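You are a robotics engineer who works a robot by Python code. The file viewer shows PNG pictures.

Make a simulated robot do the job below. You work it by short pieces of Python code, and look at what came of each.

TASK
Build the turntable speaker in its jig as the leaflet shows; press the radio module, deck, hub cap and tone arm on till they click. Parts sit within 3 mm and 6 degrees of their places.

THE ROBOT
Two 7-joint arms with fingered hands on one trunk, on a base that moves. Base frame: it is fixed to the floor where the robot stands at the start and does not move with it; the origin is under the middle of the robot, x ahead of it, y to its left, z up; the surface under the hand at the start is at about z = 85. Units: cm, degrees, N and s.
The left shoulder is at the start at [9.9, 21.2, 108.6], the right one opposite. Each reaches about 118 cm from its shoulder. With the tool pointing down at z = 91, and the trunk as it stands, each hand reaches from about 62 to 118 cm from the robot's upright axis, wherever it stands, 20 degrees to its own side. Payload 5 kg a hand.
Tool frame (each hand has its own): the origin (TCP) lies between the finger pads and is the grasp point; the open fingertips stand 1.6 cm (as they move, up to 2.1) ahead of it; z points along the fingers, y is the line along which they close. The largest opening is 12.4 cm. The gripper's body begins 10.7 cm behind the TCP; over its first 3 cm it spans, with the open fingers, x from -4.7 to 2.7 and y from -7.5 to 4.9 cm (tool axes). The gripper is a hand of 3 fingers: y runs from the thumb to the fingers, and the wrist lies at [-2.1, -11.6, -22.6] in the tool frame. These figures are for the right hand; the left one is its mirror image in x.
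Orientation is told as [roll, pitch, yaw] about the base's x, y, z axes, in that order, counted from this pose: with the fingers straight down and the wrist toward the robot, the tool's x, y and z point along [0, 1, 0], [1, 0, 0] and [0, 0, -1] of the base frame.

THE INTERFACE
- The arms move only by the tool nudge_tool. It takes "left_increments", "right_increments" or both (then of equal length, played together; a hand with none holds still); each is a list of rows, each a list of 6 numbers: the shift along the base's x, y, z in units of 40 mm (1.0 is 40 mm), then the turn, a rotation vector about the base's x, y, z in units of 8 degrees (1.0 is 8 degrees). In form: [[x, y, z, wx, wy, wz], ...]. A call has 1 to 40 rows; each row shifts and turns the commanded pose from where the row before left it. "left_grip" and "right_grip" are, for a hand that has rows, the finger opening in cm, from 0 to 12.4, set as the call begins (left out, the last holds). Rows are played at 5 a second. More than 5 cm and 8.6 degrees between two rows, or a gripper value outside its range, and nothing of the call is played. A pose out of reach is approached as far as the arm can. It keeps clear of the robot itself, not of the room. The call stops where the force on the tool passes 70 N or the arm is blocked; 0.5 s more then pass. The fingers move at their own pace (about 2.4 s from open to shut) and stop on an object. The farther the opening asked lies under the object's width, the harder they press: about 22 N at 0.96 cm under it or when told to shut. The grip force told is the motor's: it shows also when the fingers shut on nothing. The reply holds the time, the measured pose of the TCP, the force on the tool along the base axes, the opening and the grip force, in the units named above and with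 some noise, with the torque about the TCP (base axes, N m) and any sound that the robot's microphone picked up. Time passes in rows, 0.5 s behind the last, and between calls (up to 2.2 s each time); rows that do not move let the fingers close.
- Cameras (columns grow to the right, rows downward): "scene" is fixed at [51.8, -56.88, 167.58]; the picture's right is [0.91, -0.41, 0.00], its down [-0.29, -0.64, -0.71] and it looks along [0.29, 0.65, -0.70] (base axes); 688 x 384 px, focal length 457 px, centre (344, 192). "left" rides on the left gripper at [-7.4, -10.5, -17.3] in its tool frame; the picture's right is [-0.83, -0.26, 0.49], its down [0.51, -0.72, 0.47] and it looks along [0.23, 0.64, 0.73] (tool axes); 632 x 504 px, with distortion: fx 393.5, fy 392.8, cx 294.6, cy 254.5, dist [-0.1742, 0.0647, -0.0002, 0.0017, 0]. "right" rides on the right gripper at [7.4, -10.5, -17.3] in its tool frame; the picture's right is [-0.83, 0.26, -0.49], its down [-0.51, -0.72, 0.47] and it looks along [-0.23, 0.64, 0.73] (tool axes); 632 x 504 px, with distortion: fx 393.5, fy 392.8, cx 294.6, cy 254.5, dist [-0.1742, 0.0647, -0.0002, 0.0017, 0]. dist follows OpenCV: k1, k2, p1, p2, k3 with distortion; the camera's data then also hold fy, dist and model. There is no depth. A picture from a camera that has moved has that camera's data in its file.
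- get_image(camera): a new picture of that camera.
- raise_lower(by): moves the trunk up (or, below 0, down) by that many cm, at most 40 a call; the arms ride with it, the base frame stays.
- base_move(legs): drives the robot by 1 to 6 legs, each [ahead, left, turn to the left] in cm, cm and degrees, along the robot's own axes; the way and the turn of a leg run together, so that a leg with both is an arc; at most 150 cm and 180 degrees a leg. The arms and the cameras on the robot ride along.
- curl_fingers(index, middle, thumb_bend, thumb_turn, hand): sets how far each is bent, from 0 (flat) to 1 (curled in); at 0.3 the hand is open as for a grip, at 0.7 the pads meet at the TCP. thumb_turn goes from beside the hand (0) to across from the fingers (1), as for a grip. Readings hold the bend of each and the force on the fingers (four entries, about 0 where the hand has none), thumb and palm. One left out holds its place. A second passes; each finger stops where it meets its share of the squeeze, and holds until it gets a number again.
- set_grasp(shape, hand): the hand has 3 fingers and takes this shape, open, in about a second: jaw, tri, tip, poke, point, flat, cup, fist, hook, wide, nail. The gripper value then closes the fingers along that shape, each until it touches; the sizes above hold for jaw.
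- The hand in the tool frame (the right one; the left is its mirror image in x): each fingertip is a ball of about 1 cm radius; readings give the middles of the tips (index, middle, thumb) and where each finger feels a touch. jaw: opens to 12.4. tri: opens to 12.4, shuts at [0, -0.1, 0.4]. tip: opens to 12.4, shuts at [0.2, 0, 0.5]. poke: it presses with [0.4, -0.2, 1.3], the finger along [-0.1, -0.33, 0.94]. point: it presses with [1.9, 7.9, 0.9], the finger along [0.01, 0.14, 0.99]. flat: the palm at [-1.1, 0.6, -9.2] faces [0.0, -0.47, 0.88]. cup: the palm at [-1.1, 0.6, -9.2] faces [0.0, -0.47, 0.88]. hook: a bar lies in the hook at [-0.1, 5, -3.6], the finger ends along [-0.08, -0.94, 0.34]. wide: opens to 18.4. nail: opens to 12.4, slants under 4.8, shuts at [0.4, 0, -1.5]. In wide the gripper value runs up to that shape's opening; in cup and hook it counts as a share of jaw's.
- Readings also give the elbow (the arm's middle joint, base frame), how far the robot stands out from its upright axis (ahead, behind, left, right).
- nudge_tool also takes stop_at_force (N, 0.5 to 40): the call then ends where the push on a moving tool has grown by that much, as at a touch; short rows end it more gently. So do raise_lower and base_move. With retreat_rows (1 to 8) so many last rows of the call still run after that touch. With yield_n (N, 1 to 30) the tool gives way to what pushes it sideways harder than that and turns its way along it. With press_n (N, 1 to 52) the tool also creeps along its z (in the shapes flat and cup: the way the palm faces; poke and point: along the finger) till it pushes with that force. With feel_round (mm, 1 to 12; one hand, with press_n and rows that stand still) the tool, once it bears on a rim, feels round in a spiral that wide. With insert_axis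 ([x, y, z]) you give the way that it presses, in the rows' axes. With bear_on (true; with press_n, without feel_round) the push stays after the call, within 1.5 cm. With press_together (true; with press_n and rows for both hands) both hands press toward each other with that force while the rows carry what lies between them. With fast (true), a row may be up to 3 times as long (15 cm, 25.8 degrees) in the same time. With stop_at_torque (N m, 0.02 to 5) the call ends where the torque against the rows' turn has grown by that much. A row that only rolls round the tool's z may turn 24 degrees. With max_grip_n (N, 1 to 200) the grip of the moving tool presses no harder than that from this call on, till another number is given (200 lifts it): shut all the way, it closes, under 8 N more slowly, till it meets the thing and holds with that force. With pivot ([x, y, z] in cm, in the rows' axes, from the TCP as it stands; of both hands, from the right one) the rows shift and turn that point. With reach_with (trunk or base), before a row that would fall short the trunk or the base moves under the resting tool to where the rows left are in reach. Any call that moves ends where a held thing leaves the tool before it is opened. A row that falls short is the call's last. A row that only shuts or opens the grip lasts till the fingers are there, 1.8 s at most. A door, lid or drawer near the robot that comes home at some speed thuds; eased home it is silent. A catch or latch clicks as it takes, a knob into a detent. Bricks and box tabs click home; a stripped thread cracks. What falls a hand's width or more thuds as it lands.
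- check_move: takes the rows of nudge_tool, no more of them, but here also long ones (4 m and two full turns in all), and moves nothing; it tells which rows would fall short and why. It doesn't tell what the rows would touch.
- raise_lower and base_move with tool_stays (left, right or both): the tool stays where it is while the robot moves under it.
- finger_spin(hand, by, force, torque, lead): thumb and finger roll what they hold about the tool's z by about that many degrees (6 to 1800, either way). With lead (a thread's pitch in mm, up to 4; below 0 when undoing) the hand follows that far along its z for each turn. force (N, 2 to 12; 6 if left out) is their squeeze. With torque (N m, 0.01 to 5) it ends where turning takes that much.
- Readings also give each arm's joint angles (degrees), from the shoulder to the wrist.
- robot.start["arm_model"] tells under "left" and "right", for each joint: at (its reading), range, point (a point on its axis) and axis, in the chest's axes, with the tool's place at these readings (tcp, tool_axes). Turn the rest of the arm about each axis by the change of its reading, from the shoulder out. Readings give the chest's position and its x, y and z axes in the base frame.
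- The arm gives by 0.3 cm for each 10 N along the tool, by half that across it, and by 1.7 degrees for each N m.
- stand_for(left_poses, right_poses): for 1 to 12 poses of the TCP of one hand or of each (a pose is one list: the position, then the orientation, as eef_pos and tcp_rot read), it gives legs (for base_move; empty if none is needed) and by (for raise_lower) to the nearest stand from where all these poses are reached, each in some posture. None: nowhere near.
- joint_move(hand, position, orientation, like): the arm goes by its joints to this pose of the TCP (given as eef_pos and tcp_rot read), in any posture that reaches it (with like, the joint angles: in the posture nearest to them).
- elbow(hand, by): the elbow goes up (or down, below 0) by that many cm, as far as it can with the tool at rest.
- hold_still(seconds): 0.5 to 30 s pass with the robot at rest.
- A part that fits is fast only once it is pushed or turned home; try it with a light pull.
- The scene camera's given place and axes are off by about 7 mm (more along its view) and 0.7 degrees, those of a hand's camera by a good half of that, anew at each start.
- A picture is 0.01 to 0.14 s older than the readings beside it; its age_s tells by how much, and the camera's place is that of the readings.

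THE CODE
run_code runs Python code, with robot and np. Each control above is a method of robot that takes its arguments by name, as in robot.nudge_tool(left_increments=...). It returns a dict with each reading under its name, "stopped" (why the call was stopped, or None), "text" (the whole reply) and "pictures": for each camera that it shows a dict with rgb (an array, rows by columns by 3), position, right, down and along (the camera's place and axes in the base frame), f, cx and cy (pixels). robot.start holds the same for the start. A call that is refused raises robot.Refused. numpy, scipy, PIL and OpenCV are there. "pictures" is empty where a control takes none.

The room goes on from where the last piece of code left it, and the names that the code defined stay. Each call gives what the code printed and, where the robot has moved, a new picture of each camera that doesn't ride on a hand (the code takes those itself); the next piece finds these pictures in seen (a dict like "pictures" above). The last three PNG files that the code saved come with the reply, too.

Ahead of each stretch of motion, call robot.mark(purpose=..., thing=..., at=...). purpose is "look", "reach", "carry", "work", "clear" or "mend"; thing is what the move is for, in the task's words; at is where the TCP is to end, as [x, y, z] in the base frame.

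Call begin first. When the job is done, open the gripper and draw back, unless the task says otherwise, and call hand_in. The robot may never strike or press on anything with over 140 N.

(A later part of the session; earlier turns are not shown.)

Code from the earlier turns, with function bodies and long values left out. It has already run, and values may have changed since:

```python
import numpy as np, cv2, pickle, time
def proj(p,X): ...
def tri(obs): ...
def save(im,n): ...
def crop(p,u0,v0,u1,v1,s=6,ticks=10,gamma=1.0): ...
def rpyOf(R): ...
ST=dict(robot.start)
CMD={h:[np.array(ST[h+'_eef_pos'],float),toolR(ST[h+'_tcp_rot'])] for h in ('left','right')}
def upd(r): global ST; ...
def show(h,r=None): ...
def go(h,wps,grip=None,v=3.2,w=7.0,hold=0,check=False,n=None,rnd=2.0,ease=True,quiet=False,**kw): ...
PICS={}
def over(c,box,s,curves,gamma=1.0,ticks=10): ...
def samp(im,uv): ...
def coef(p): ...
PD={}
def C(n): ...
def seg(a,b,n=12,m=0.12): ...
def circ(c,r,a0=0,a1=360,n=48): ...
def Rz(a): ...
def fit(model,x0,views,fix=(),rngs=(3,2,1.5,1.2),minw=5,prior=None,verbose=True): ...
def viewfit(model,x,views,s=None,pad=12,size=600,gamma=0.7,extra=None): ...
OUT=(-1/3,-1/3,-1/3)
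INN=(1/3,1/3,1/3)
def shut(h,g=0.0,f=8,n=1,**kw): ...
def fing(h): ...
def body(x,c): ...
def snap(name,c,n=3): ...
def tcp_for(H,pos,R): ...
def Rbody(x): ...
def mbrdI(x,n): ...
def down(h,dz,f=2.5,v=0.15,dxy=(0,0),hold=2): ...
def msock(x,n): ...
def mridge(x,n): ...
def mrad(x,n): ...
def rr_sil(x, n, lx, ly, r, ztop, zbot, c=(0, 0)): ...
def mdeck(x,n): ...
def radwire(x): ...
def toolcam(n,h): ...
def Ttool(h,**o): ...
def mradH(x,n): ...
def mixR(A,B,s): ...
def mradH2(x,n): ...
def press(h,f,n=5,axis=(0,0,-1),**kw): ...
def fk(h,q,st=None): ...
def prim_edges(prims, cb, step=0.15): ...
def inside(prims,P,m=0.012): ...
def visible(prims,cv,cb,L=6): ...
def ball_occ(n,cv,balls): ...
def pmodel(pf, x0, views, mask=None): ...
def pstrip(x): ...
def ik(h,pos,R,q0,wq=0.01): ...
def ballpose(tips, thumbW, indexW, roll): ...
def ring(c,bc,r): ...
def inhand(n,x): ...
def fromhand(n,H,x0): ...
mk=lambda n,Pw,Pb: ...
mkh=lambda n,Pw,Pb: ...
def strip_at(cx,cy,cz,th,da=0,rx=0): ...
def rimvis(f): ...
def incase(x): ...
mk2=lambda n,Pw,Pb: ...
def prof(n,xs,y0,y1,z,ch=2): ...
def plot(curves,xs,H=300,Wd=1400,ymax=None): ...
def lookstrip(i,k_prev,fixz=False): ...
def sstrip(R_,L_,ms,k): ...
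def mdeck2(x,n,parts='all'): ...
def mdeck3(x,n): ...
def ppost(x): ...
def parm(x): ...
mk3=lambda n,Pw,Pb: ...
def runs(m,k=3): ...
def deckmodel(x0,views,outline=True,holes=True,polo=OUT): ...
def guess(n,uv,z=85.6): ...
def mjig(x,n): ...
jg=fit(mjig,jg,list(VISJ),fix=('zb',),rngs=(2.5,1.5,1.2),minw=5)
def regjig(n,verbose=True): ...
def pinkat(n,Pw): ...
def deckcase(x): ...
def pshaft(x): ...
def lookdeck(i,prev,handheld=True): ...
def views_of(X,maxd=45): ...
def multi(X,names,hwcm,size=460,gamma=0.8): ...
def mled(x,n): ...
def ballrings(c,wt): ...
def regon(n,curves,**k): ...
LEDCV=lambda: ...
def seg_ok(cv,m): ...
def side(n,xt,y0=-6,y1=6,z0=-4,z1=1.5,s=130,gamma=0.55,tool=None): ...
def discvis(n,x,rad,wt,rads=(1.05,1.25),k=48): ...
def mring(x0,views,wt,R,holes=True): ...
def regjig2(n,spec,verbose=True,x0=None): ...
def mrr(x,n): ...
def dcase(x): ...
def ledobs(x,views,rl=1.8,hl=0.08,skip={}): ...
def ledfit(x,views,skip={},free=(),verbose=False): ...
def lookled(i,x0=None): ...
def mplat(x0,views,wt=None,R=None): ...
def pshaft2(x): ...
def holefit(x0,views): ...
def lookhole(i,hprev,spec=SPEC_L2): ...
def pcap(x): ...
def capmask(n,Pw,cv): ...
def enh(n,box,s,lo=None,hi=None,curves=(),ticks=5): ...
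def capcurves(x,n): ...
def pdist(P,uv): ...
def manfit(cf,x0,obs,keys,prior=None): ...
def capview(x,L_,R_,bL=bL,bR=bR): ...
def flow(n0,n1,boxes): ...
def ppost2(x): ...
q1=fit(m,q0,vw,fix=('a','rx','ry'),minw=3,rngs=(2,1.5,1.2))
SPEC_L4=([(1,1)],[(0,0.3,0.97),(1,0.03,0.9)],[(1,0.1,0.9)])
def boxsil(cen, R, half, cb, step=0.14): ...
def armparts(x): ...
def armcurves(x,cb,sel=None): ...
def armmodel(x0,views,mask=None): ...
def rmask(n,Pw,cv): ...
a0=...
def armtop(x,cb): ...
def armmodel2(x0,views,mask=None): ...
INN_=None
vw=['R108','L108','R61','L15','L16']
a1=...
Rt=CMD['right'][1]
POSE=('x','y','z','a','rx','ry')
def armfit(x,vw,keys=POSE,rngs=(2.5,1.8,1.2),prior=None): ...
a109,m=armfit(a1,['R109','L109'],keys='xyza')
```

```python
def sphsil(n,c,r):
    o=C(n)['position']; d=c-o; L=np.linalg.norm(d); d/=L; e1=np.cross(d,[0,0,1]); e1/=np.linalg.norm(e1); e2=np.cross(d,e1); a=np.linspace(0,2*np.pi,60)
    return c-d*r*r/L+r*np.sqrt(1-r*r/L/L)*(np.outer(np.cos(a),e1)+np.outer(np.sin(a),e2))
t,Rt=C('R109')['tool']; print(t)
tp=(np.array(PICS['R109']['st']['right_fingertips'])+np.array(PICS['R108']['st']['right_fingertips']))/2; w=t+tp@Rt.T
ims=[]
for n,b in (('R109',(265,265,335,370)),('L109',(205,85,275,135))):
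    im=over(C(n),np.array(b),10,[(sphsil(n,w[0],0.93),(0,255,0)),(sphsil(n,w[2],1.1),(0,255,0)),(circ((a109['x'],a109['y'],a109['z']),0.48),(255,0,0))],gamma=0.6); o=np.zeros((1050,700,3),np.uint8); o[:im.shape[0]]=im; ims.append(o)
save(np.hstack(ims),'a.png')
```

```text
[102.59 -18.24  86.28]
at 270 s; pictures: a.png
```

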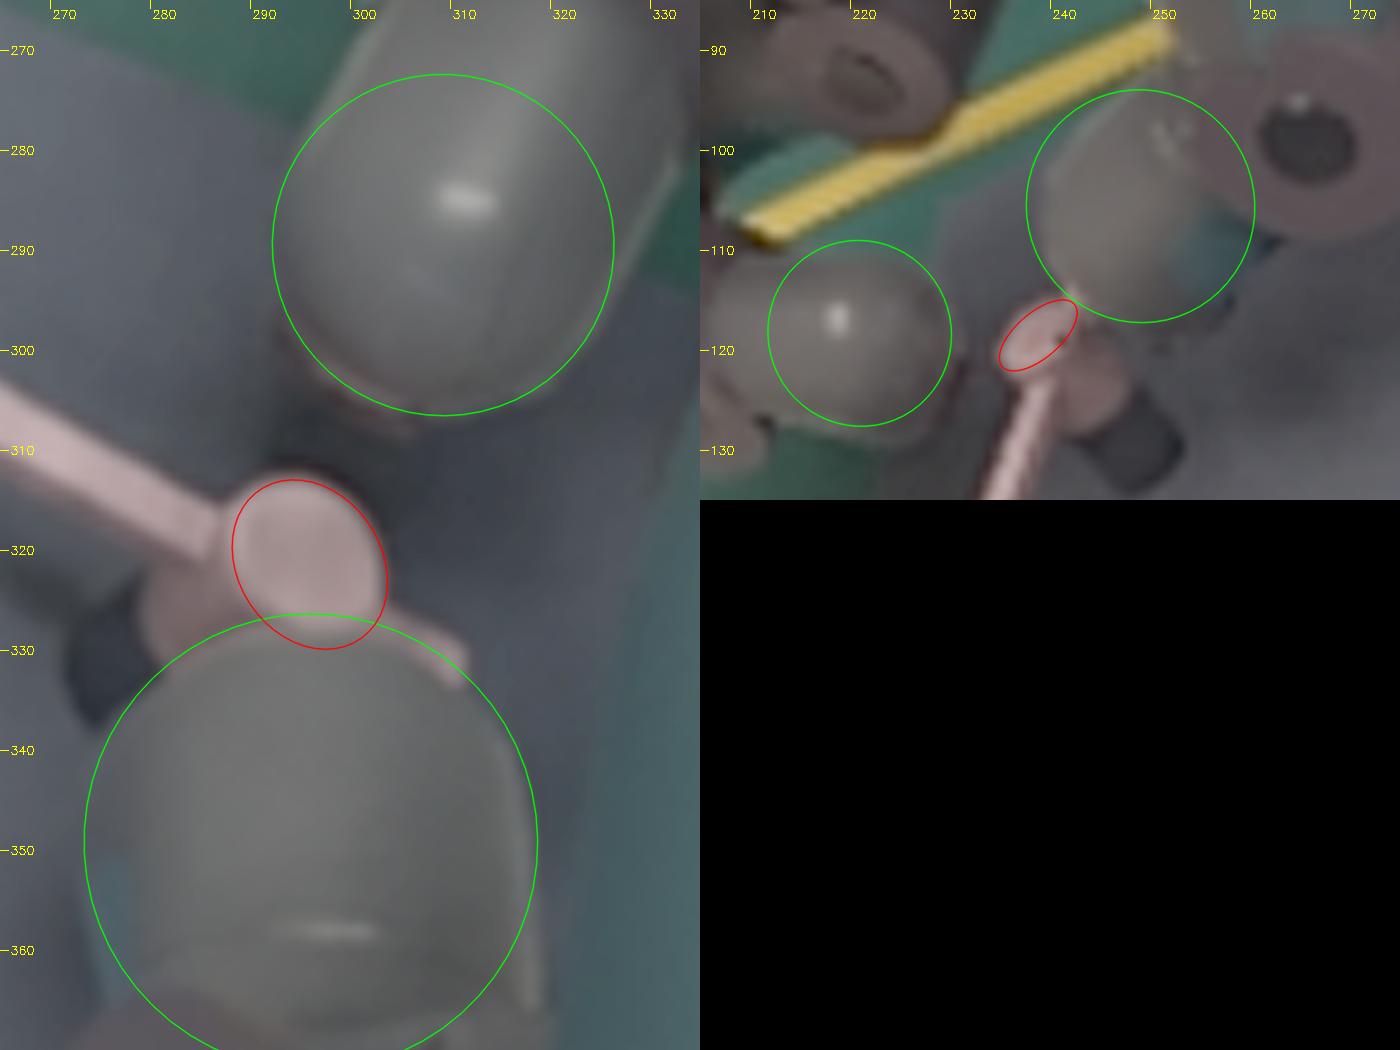

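```python
go('right',[(CMD['right'][0]+CMD['right'][1]@[0,0.12,0.05],None)],n=1,ease=False,hold=1,quiet=True,grip=0.0,max_grip_n=6)
show('right'); fing('right')
if ST['right_grasp_force']<2.5: shut('right',0.0,6)
print(ST.get('right_touch'))
snap('L110','left',6); snap('R110','right',6); regjig2('L110',SPEC_L4,x0=PD['L108'])
a110,m=armfit(a109,['R110','L110'],keys=('x','y','z','a','ry')); print(inhand('R110',a110)[0])
save(viewfit(m,a110,['R110','L110'],size=760,pad=16),'a.png')
```

```text
t 270.7 right pos [102.67, -18.47, 86.24] rot [0.0, 0.0, -1.6] F [0.5, 1.0, 1.1] T [0.05, 0.01, -0.02] w 0.31 g 5.5 stop None
    right joints allow a turn about the tool's z of: [90.0, -20.0]
   tips [[0.64, 1.01, -1.44], [-1.26, -0.4, -5.67], [0.32, -1.51, -1.57]] ff [1.9, 0.0, 0.1, 0.1, 0.1, 0.0] world [[103.7, -17.86, 87.68], [102.23, -19.72, 91.91], [101.17, -18.11, 87.81]]
[[0.58, 0.14, -0.9], None, None]
reg L110 [-0.02  0.01 -0.02  0.    0.02  0.04] n 57 med 0.3 tool-cmd [-0.    0.04 -0.03]
{'x': 102.724, 'y': -17.941, 'z': 86.995, 'a': 89.29, 'rx': 0.0, 'ry': 0.101}
[ 0.37 -0.03 -0.78]
at 271 s; pictures: scene, a.png
```

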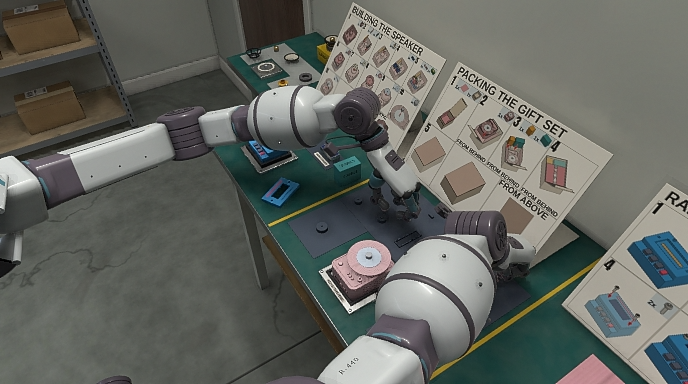

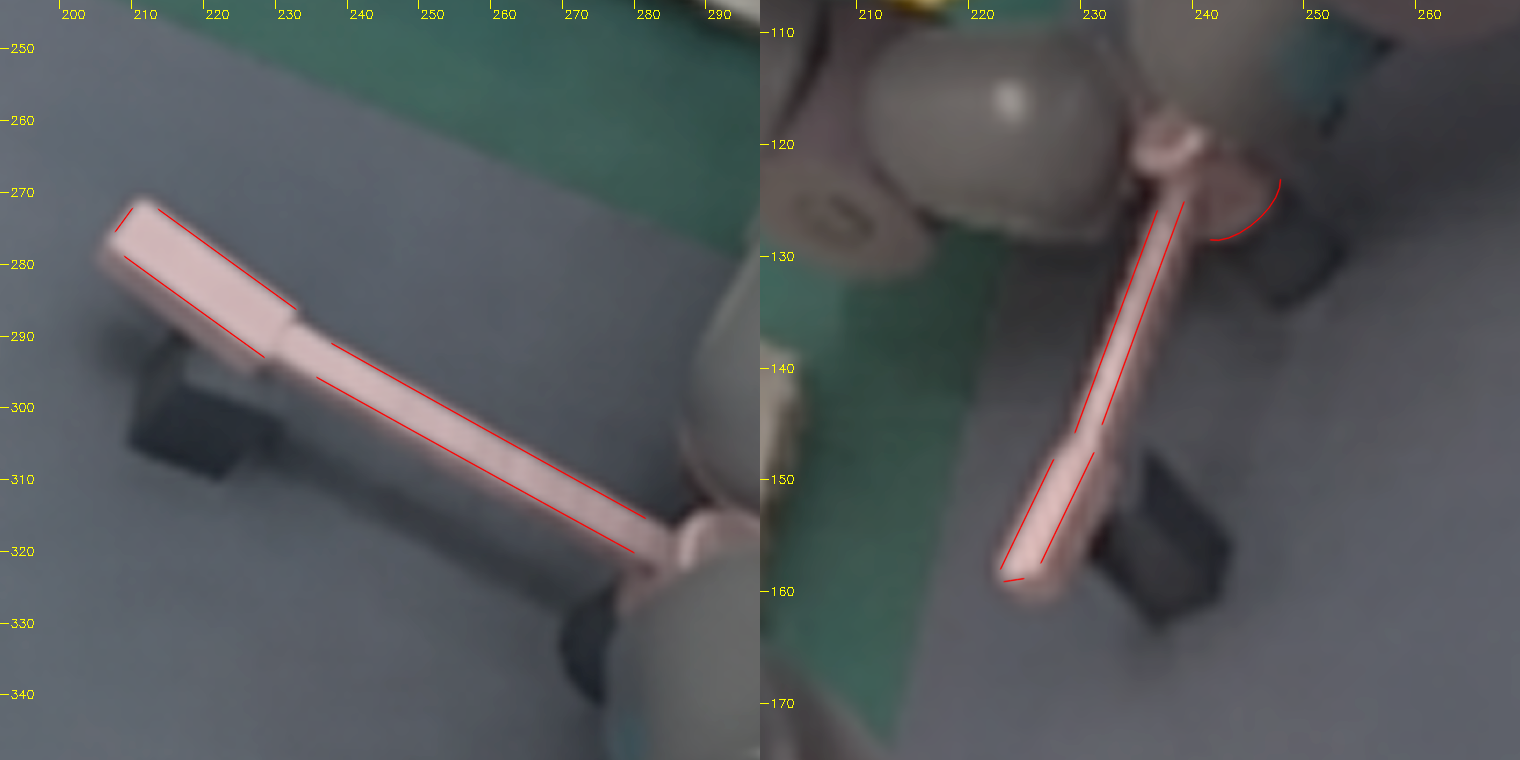

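```python
go('right',[(CMD['right'][0]+CMD['right'][1]@[0,0.15,0],None)],n=2,ease=False,hold=3); fing('right')
print(ST.get('right_touch'),ST.get('right_mean force'))
snap('L111','left',6); snap('R111','right',6); regjig2('L111',SPEC_L4,x0=PD['L108'])
a111,m=armfit(a109,['R111','L111'],keys=('x','y','z','a','ry')); print(inhand('R111',a111)[0])
save(viewfit(m,a111,['R111','L111'],size=760,pad=22),'a.png')
```

```text
t 271.9 right pos [102.77, -18.33, 86.26] rot [0.0, 0.0, -1.6] F [-2.1, -1.5, 1.0] T [0.02, 0.01, -0.02] w 0.21 g 6.2 stop None
    right joints allow a turn about the tool's z of: [90.0, -20.0]
   tips [[0.71, 0.88, -1.52], [-1.29, -0.36, -6.98], [0.32, -1.46, -1.64]] ff [3.0, 0.0, 0.1, 0.1, 5.4, 0.0] world [[103.67, -17.64, 87.78], [102.37, -19.61, 93.24], [101.32, -17.97, 87.9]]
[[0.49, 0.14, -0.76], None, [0.56, -0.67, -0.68]] [-2.18, -1.45, 1.44]
reg L111 [-0.03  0.   -0.01  0.    0.02  0.04] n 55 med 0.27 tool-cmd [-0.02  0.03 -0.02]
{'x': 102.716, 'y': -17.86, 'z': 87.021, 'a': 91.143, 'rx': 0.0, 'ry': 0.517}
[ 0.41 -0.17 -0.8 ]
at 272 s; pictures: scene, a.png
```

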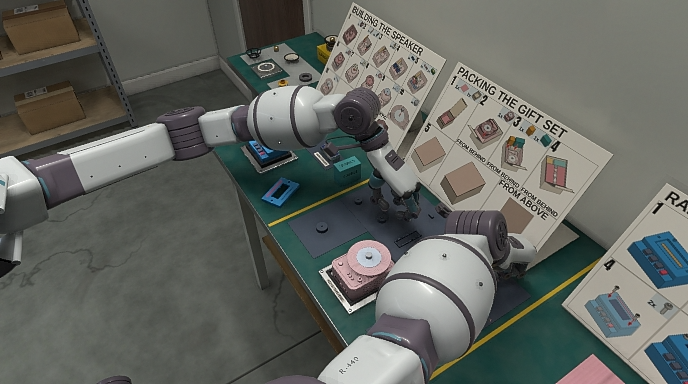

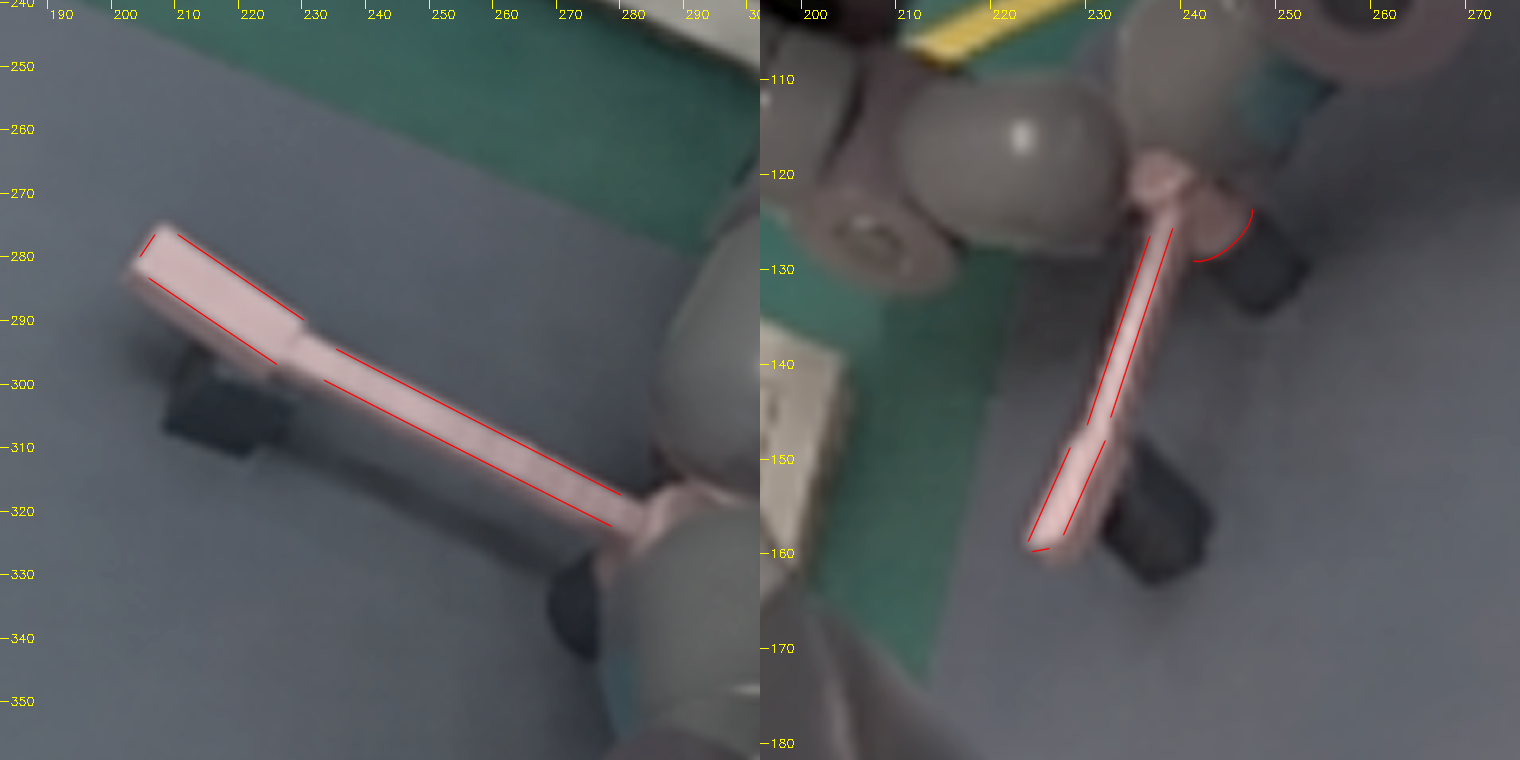

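```python
robot.mark(purpose='carry',thing='tone arm',at=[75.8,-9.25,90.6])
p0=CMD['right'][0].copy()
go('right',[(p0+[-0.07,-0.03,0.08],None),(p0+[-0.08,-0.03,1.3],None)],v=0.3,rnd=0.02,hold=2,stop_at_force=5); fing('right')
print(ST.get('right_touch'),ST.get('right_mean force'))
snap('L112','left',6); snap('R112','right',6); regjig2('L112',SPEC_L4,x0=PD['L108'])
x0=fromhand('R112',inhand('R111',a111),a111)
a112,m=armfit(x0,['R112','L112'],keys=('x','y','z','a','ry'),rngs=(4,2.5,1.5)); print(inhand('R112',a112)[0])
save(viewfit(m,a112,['R112','L112'],size=760,pad=22),'a.png')
```

```text
t 273.9 right pos [102.89, -18.23, 87.55] rot [0.0, 0.0, -1.6] F [0.3, 0.6, -1.3] T [0.02, 0.04, 0.0] w 0.24 g 3.2 stop None
    right joints allow a turn about the tool's z of: [90.0, -20.0]
   tips [[0.64, 1.01, -1.44], [-1.28, -0.46, -6.47], [0.26, -1.3, -1.59]] ff [2.1, 0.0, 0.0, 0.0, 1.7, 0.0] world [[103.92, -17.62, 88.99], [102.39, -19.5, 94.02], [101.6, -17.93, 89.14]]
[[0.65, 0.22, -0.73], None, [0.61, -0.56, -0.73]] [0.28, -0.08, 0.3]
reg L112 [-0.02  0.01 -0.02  0.01  0.03  0.04] n 57 med 0.28 tool-cmd [ 0.01  0.04 -0.04]
{'x': 102.693, 'y': -17.775, 'z': 88.314, 'a': 92.615, 'rx': 0.0, 'ry': -2.268}
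[ 0.48 -0.19 -0.8 ]
at 274 s; pictures: scene, a.png
```

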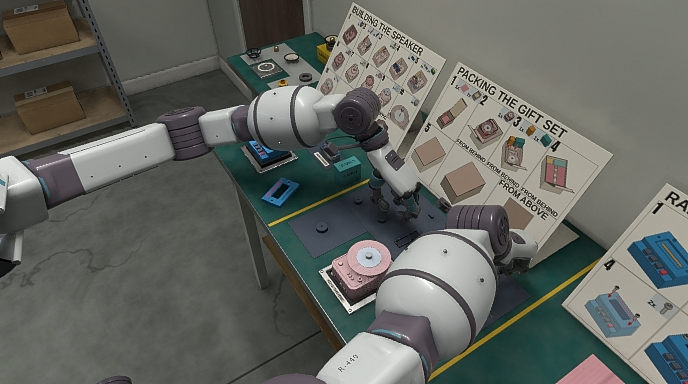

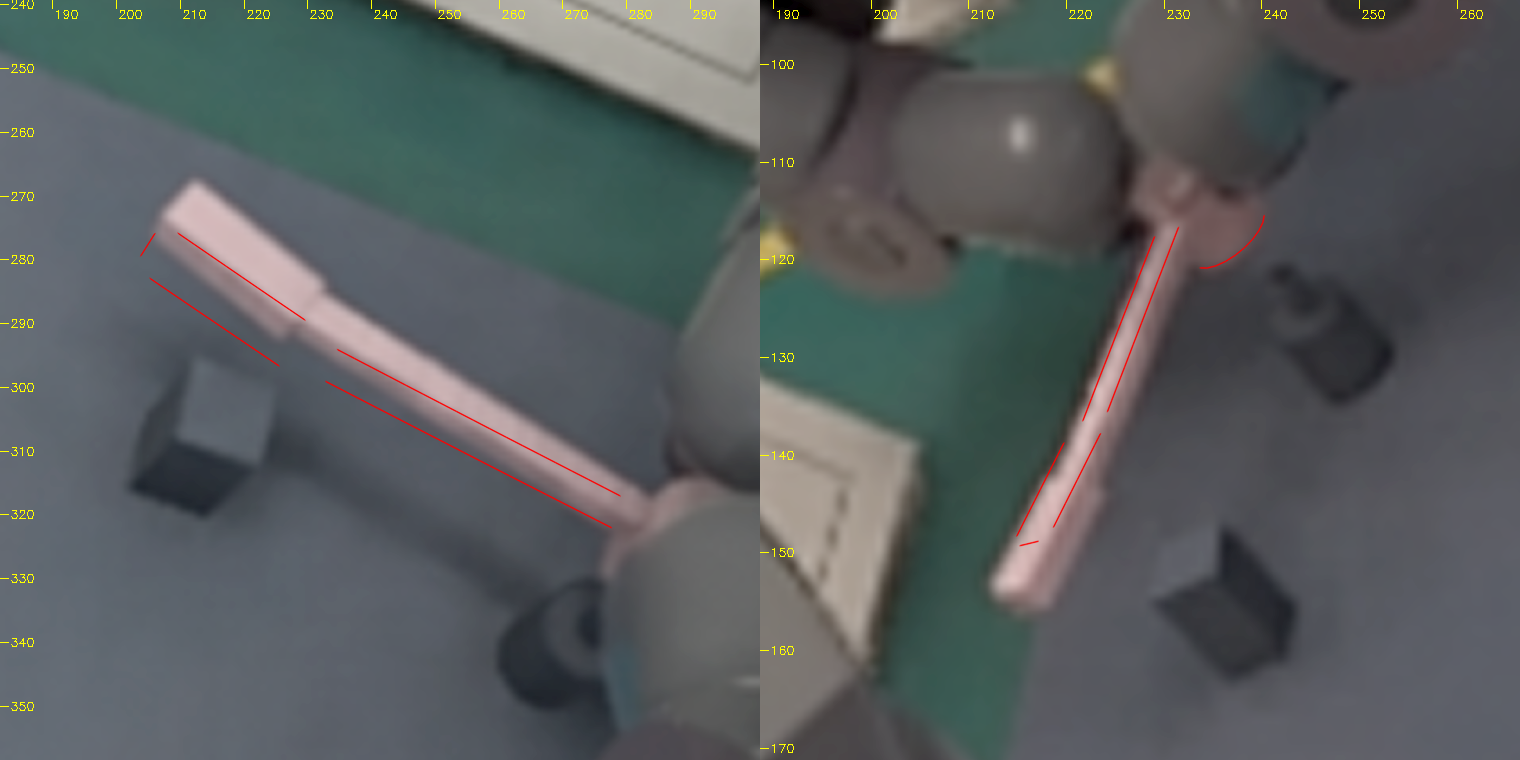

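```python
Xh,e=tri([(C('R112'),(209.8,270.3)),(C('L112'),(214.3,153.5))]); print(Xh,e)
def armfit2(x,vw,keys=('x','y','z','a','ry')):
    # multi-start on heading and elevation
    best=None
    def score(x,m):
        s=0
        for n in vw:
            for it in m(x,n):
                cv=it[0] if isinstance(it,tuple) else it
                uv=proj(C(n),cv); t=np.gradient(uv,axis=0); t/=np.linalg.norm(t,axis=1,keepdims=True)+1e-9; nn=np.c_[-t[:,1],t[:,0]]
                g=samp(coef(PICS[n]),uv+nn*0.7)-samp(coef(PICS[n]),uv-nn*0.7); s+=np.sqrt(np.linalg.norm(g,axis=-1)).sum()
        return s
    m=armmodel2(x,vw,rmask); cand=[]
    for da in np.arange(-8,8.1,1):
        for dr in np.arange(-8,8.1,1):
            y=dict(x); y['a']+=da; y['ry']+=dr; cand.append((score(y,m),da,dr))
    cand.sort(reverse=True)
    for s,da,dr in cand[:5]:
        y=dict(x); y['a']+=da; y['ry']+=dr
        y=fit(m,y,vw,fix=[k for k in x if k not in keys],minw=4,rngs=(2,1.5,1.2),verbose=False,prior={'a':30,'rx':10,'ry':30}); s=score(y,m)
        if best is None or s>best[0]: best=(s,y)
    return armfit(best[1],vw,keys,rngs=(1.5,1.2))
a112,m=armfit2(x0,['R112','L112']); print(inhand('R112',a112))
save(viewfit(m,a112,['R112','L112'],size=760,pad=22),'a.png')
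```

```text
[103.42 -12.72  87.79] [array([-0.,  1.]), array([-0.5,  0.1])]
{'x': 102.835, 'y': -17.835, 'z': 88.201, 'a': 83.878, 'rx': 0.0, 'ry': 3.57}
(array([ 0.43, -0.04, -0.69]), array([[ 0.99,  0.08,  0.06],
       [ 0.08, -1.  ,  0.  ],
       [ 0.06,  0.  , -1.  ]]))
at 274 s; pictures: a.png
```

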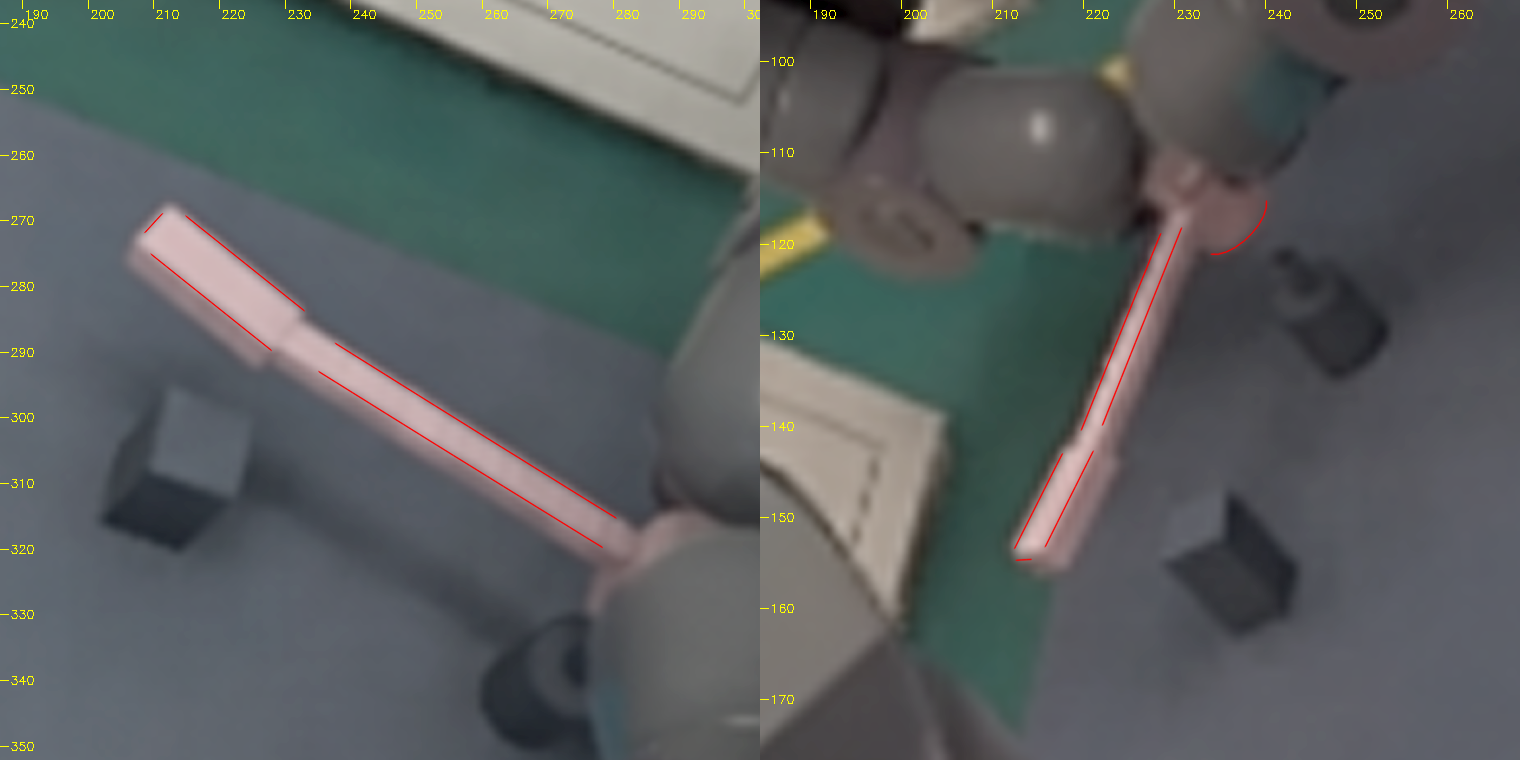

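```python
upd(robot.hold_still(seconds=1.0)); show('right'); fing('right'); print(ST.get('right_touch'))
snap('L113','left',6); snap('R113','right',6); regjig2('L113',SPEC_L4,x0=PD['L108'])
a113,m=armfit2(a112,['R113','L113']); print(inhand('R113',a113))
save(viewfit(m,a113,['R113','L113'],size=760,pad=22),'a.png')
save(np.hstack([crop(PICS[n],265,295,320,350,10,gamma=0.6) for n in ('R111','R112','R113')]),'b.png')
```

```text
t 274.9 right pos [102.89, -18.24, 87.53] rot [0.0, 0.1, -1.6] F [-0.4, 0.0, 0.5] T [-0.01, 0.0, -0.03] w 0.24 g 2.8 stop None
   tips [[0.64, 1.01, -1.44], [-1.28, -0.46, -6.47], [0.26, -1.3, -1.59]] ff [2.0, 0.0, 0.0, 0.1, 1.8, 0.1] world [[103.92, -17.63, 88.97], [102.41, -19.51, 94.0], [101.6, -17.94, 89.12]]
[[0.63, 0.38, -0.69], None, [0.64, -0.62, -0.66]]
reg L113 [-0.02  0.01 -0.03  0.    0.02  0.04] n 57 med 0.27 tool-cmd [ 0.01  0.05 -0.04]
{'x': 102.85, 'y': -17.841, 'z': 88.167, 'a': 83.811, 'rx': 0.0, 'ry': 3.648}
(array([ 0.42, -0.03, -0.66]), array([[ 0.99,  0.08,  0.06],
       [ 0.08, -1.  ,  0.  ],
       [ 0.06,  0.  , -1.  ]]))
at 275 s; pictures: scene, a.png, b.png
```

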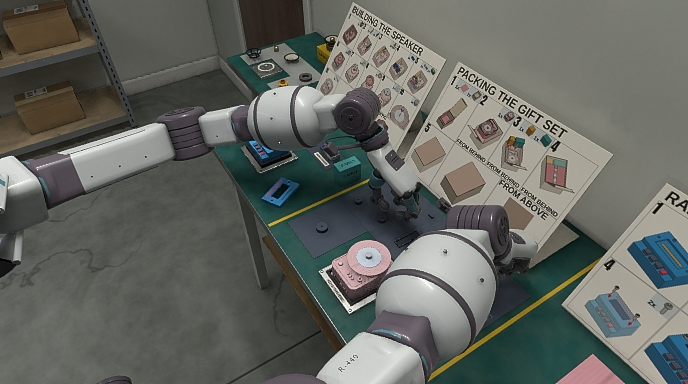

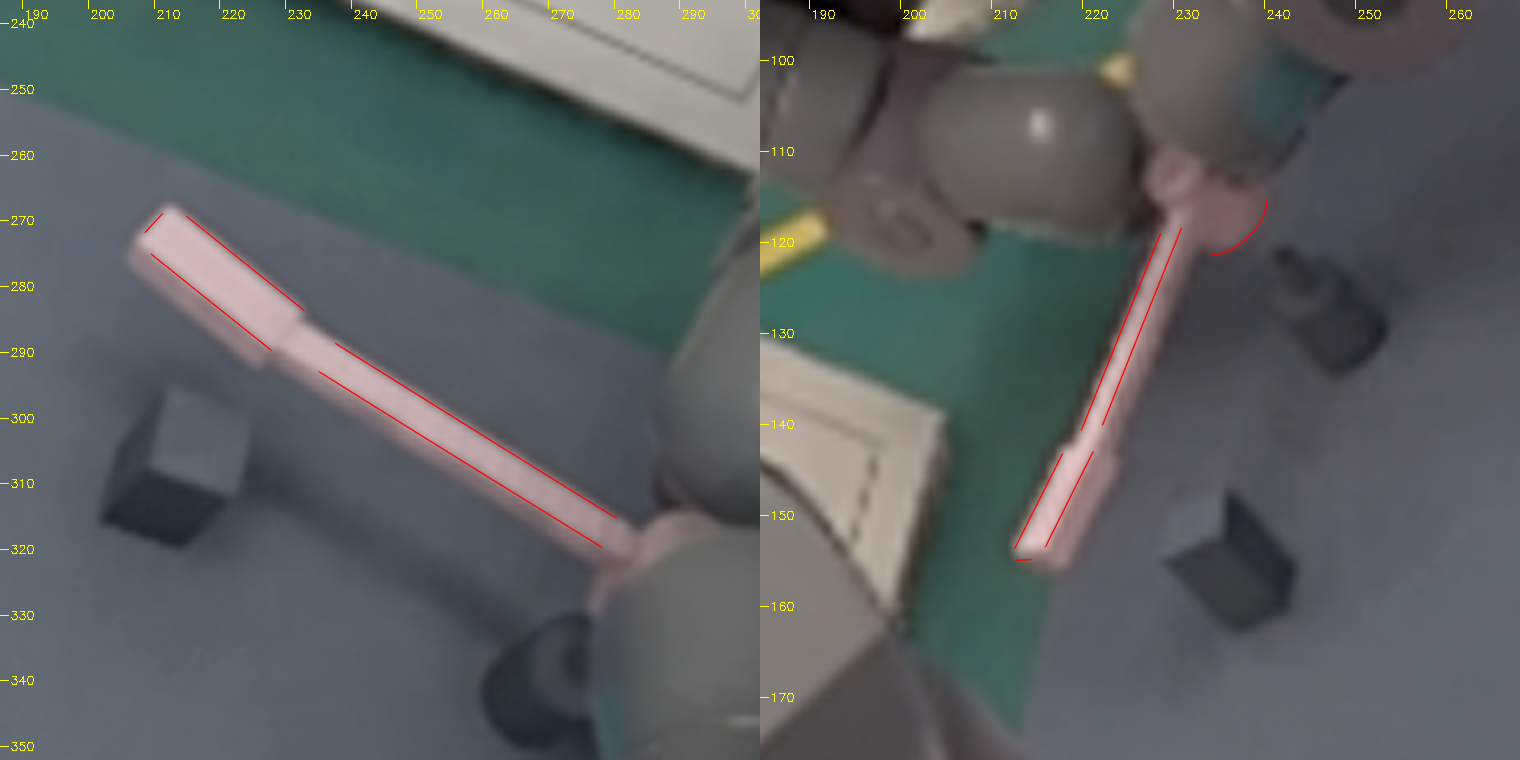

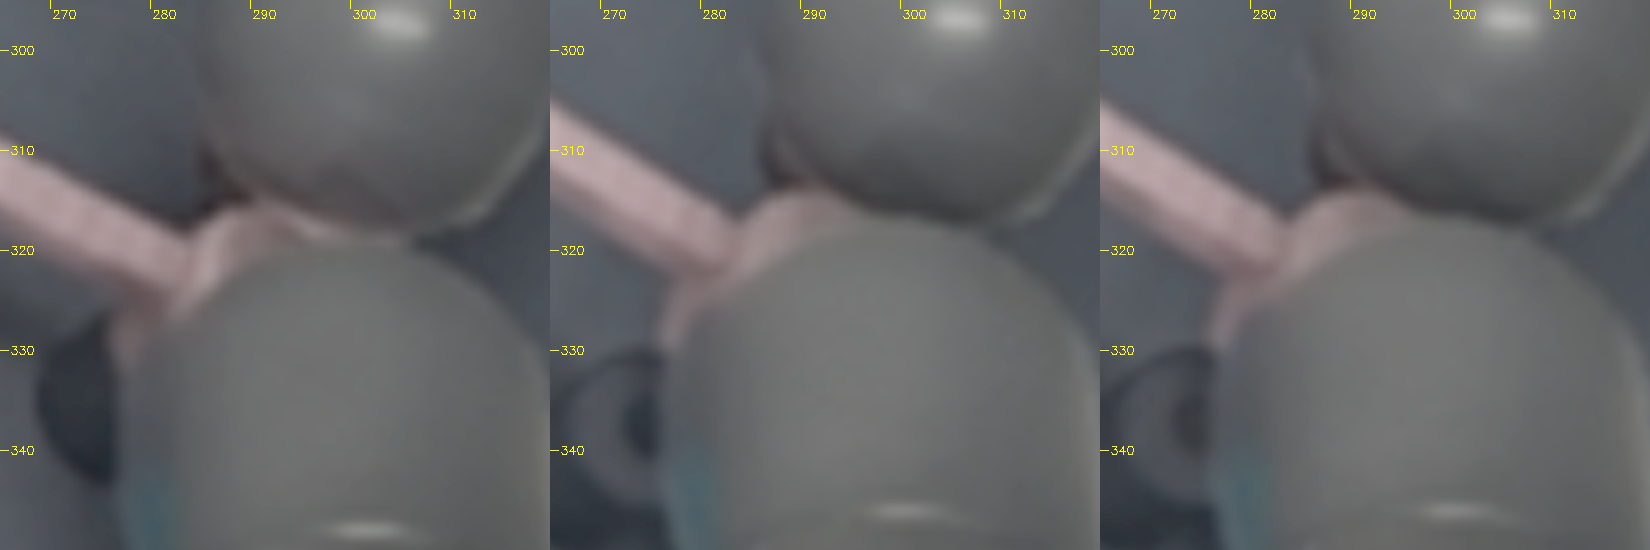

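```python
Ha=inhand('R113',a113)
POST=np.array([75.574,-8.851])
tg,RT_=tcp_for(Ha,(POST[0],POST[1],92.45),Rz(88.7)); print(tg,rpyOf(RT_))
p0=CMD['right'][0].copy(); R0_=CMD['right'][1]
wps=[(p0+[-0.8,0.2,2.5],None),((96,-16,93.2),mixR(R0_,RT_,0.3)),(tg+[1.8,-0.6,1.7],RT_),(tg+[0,0,0.9],None),(tg,None)]
go('right',wps,check=True,v=2.0,rnd=1.0)
```

```text
[75.63 -9.23 91.76] [ 3.64 -0.19  3.29]
every row is in reach
right fingertips at the last pose, as now bent (base frame): [[76.5, -8.8, 93.3], [75.2, -11.0, 98.3], [74.2, -9.2, 93.5]]
at 275 s; pictures: scene
```

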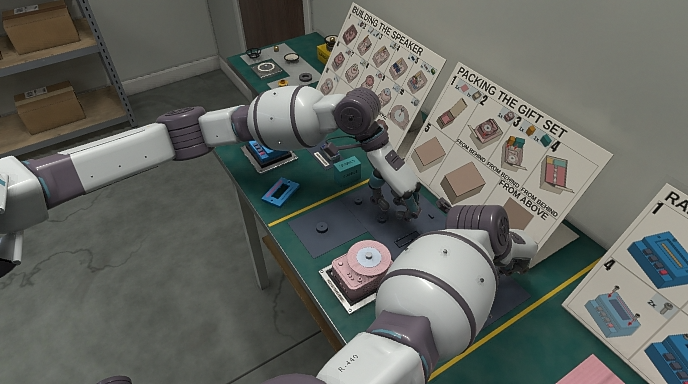

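```python
robot.mark(purpose='carry',thing='tone arm',at=[75.63,-9.23,90.7])
go('right',wps,v=1.9,rnd=1.0,hold=1); fing('right'); print(ST.get('right_touch'))
snap('L114','left',6); snap('R114','right',6); regjig2('L114',SPEC_L4,x0=PD['L108'])
save(PICS['L114']['rgb'],'a.png'); save(PICS['R114']['rgb'],'b.png')
save(np.hstack([crop(PICS['R114'],190,260,320,380,6,gamma=0.7),crop(PICS['L114'],512,10,632,130,6,gamma=0.7)]),'c.png')
```

```text
t 279.5 right pos [75.48, -9.16, 91.94] rot [3.5, 0.0, 3.3] F [0.0, 0.1, -0.6] T [-0.02, 0.0, -0.02] w 0.23 g 3.3 stop None
    right joints allow a turn about the tool's z of: [310.0, -40.0]
   tips [[0.56, 0.93, -1.5], [-1.28, -0.46, -6.47], [0.31, -1.35, -1.64]] ff [1.8, 0.0, 0.0, 0.0, 1.7, 0.0] world [[76.38, -8.64, 93.47], [75.12, -10.86, 98.32], [74.12, -9.03, 93.6]]
[[0.69, 0.34, -0.69], None, [0.65, -0.61, -0.71]]
reg L114 [-0.01  0.01 -0.03  0.01  0.03  0.04] n 57 med 0.28 tool-cmd [ 0.01  0.04 -0.04]
at 280 s; pictures: scene, a.png, b.png, c.png
```

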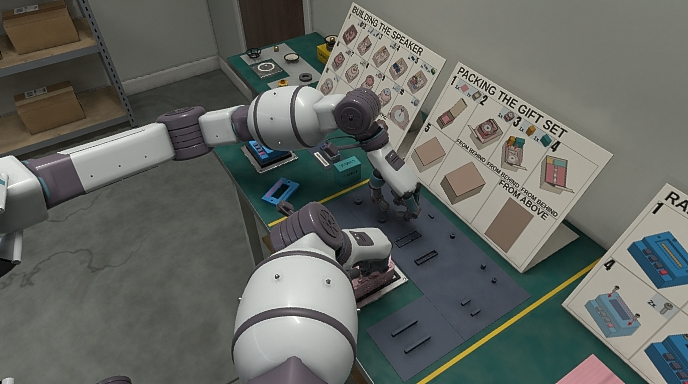

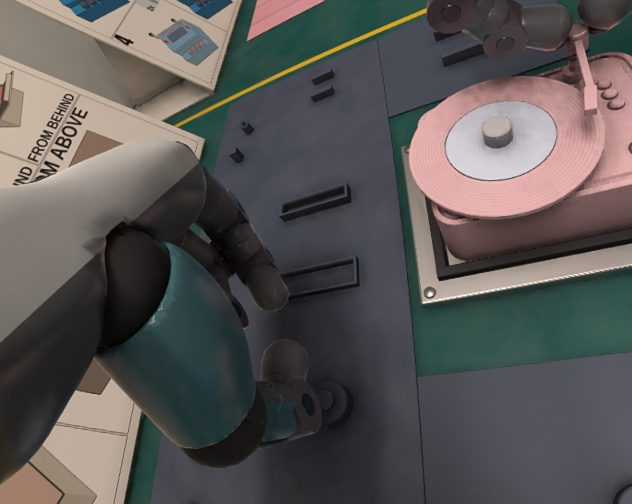

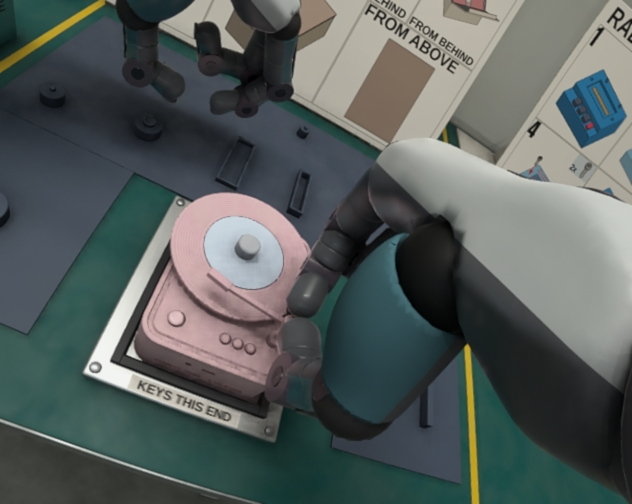

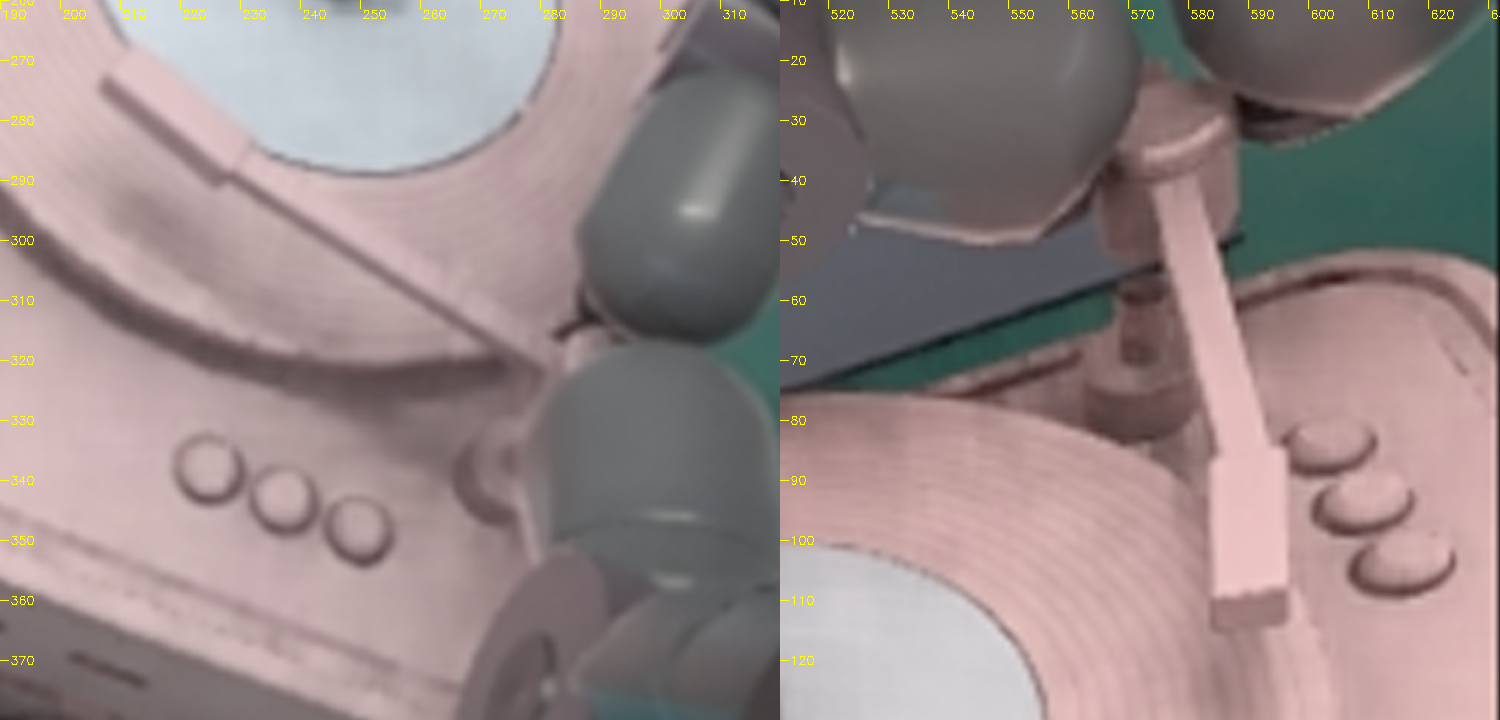

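```python
SPEC_R2=([(1,1),(-1,1),(-1,-1)],[(1,0.05,0.97),(2,0.03,0.97)],[(1,0.45,0.95),(2,0.03,0.85)])
regjig2('R114',SPEC_R2,x0=np.zeros(6))
q2=dict(q1); 
vw=['L108','R107','L107','L102']
m=pmodel(ppost2,q1,vw); q2=fit(m,q1,vw,fix=('a','rx','ry'),minw=3,rngs=(2,1.5,1.2))
imq=viewfit(m,q2,vw,size=400,pad=5)
x0=fromhand('R114',Ha,a113); print({k:round(float(x0[k]),3) for k in POSE})
def armwire(x,n):
    cb=Rbody(x).T@(C(n)['position']-[x['x'],x['y'],x['z']]); return [body(x,c) for c,k in armtop(x,cb)]
def postwire(q): return [circ((q['x'],q['y'],q['z']+q['h1']),q['r1']),circ((q['x'],q['y'],q['z']+q['h2']),q['r2']),circ((q['x'],q['y'],q['z']+q['h1']),q['r2']),seg((q['x'],q['y'],90.3),(q['x'],q['y'],92.6),2,0)]
def both(x,L_,R_,bl=(550,15,610,120),br=(200,260,300,365),s=9):
    return np.hstack([enh(n,b,s,lo=20,hi=215,curves=[(c,(255,0,0)) for c in armwire(x,n)]+[(c,(0,220,255)) for c in postwire(q2)],ticks=10) for n,b in ((L_,bl),(R_,br))])
save(both(x0,'L114','R114'),'a.png'); save(imq,'b.png')
cv=[i[0] for i in mjig(jg,'R114')]
save(over(C('R114'),np.array([70,180,310,450]),4,[(k,(255,0,0)) for k in cv]),'c.png')
```

```text
reg R114 [ 0.11  0.01 -0.06  0.02 -0.03  0.03] n 107 med 0.29 tool-cmd [0.05 0.03 0.02]
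{'x': 75.574, 'y': -8.84, 'z': 89.703, 'a': 0.0, 'rx': 0.0, 'ry': 0.0, 'r1': 0.453, 'h1': 0.582, 'r2': 0.186, 'h2': 1.232} med 0.22 230
{'x': 75.629, 'y': -8.821, 'z': 92.464, 'a': 88.745, 'rx': 0.151, 'ry': 0.126}
at 280 s; pictures: a.png, b.png, c.png
```

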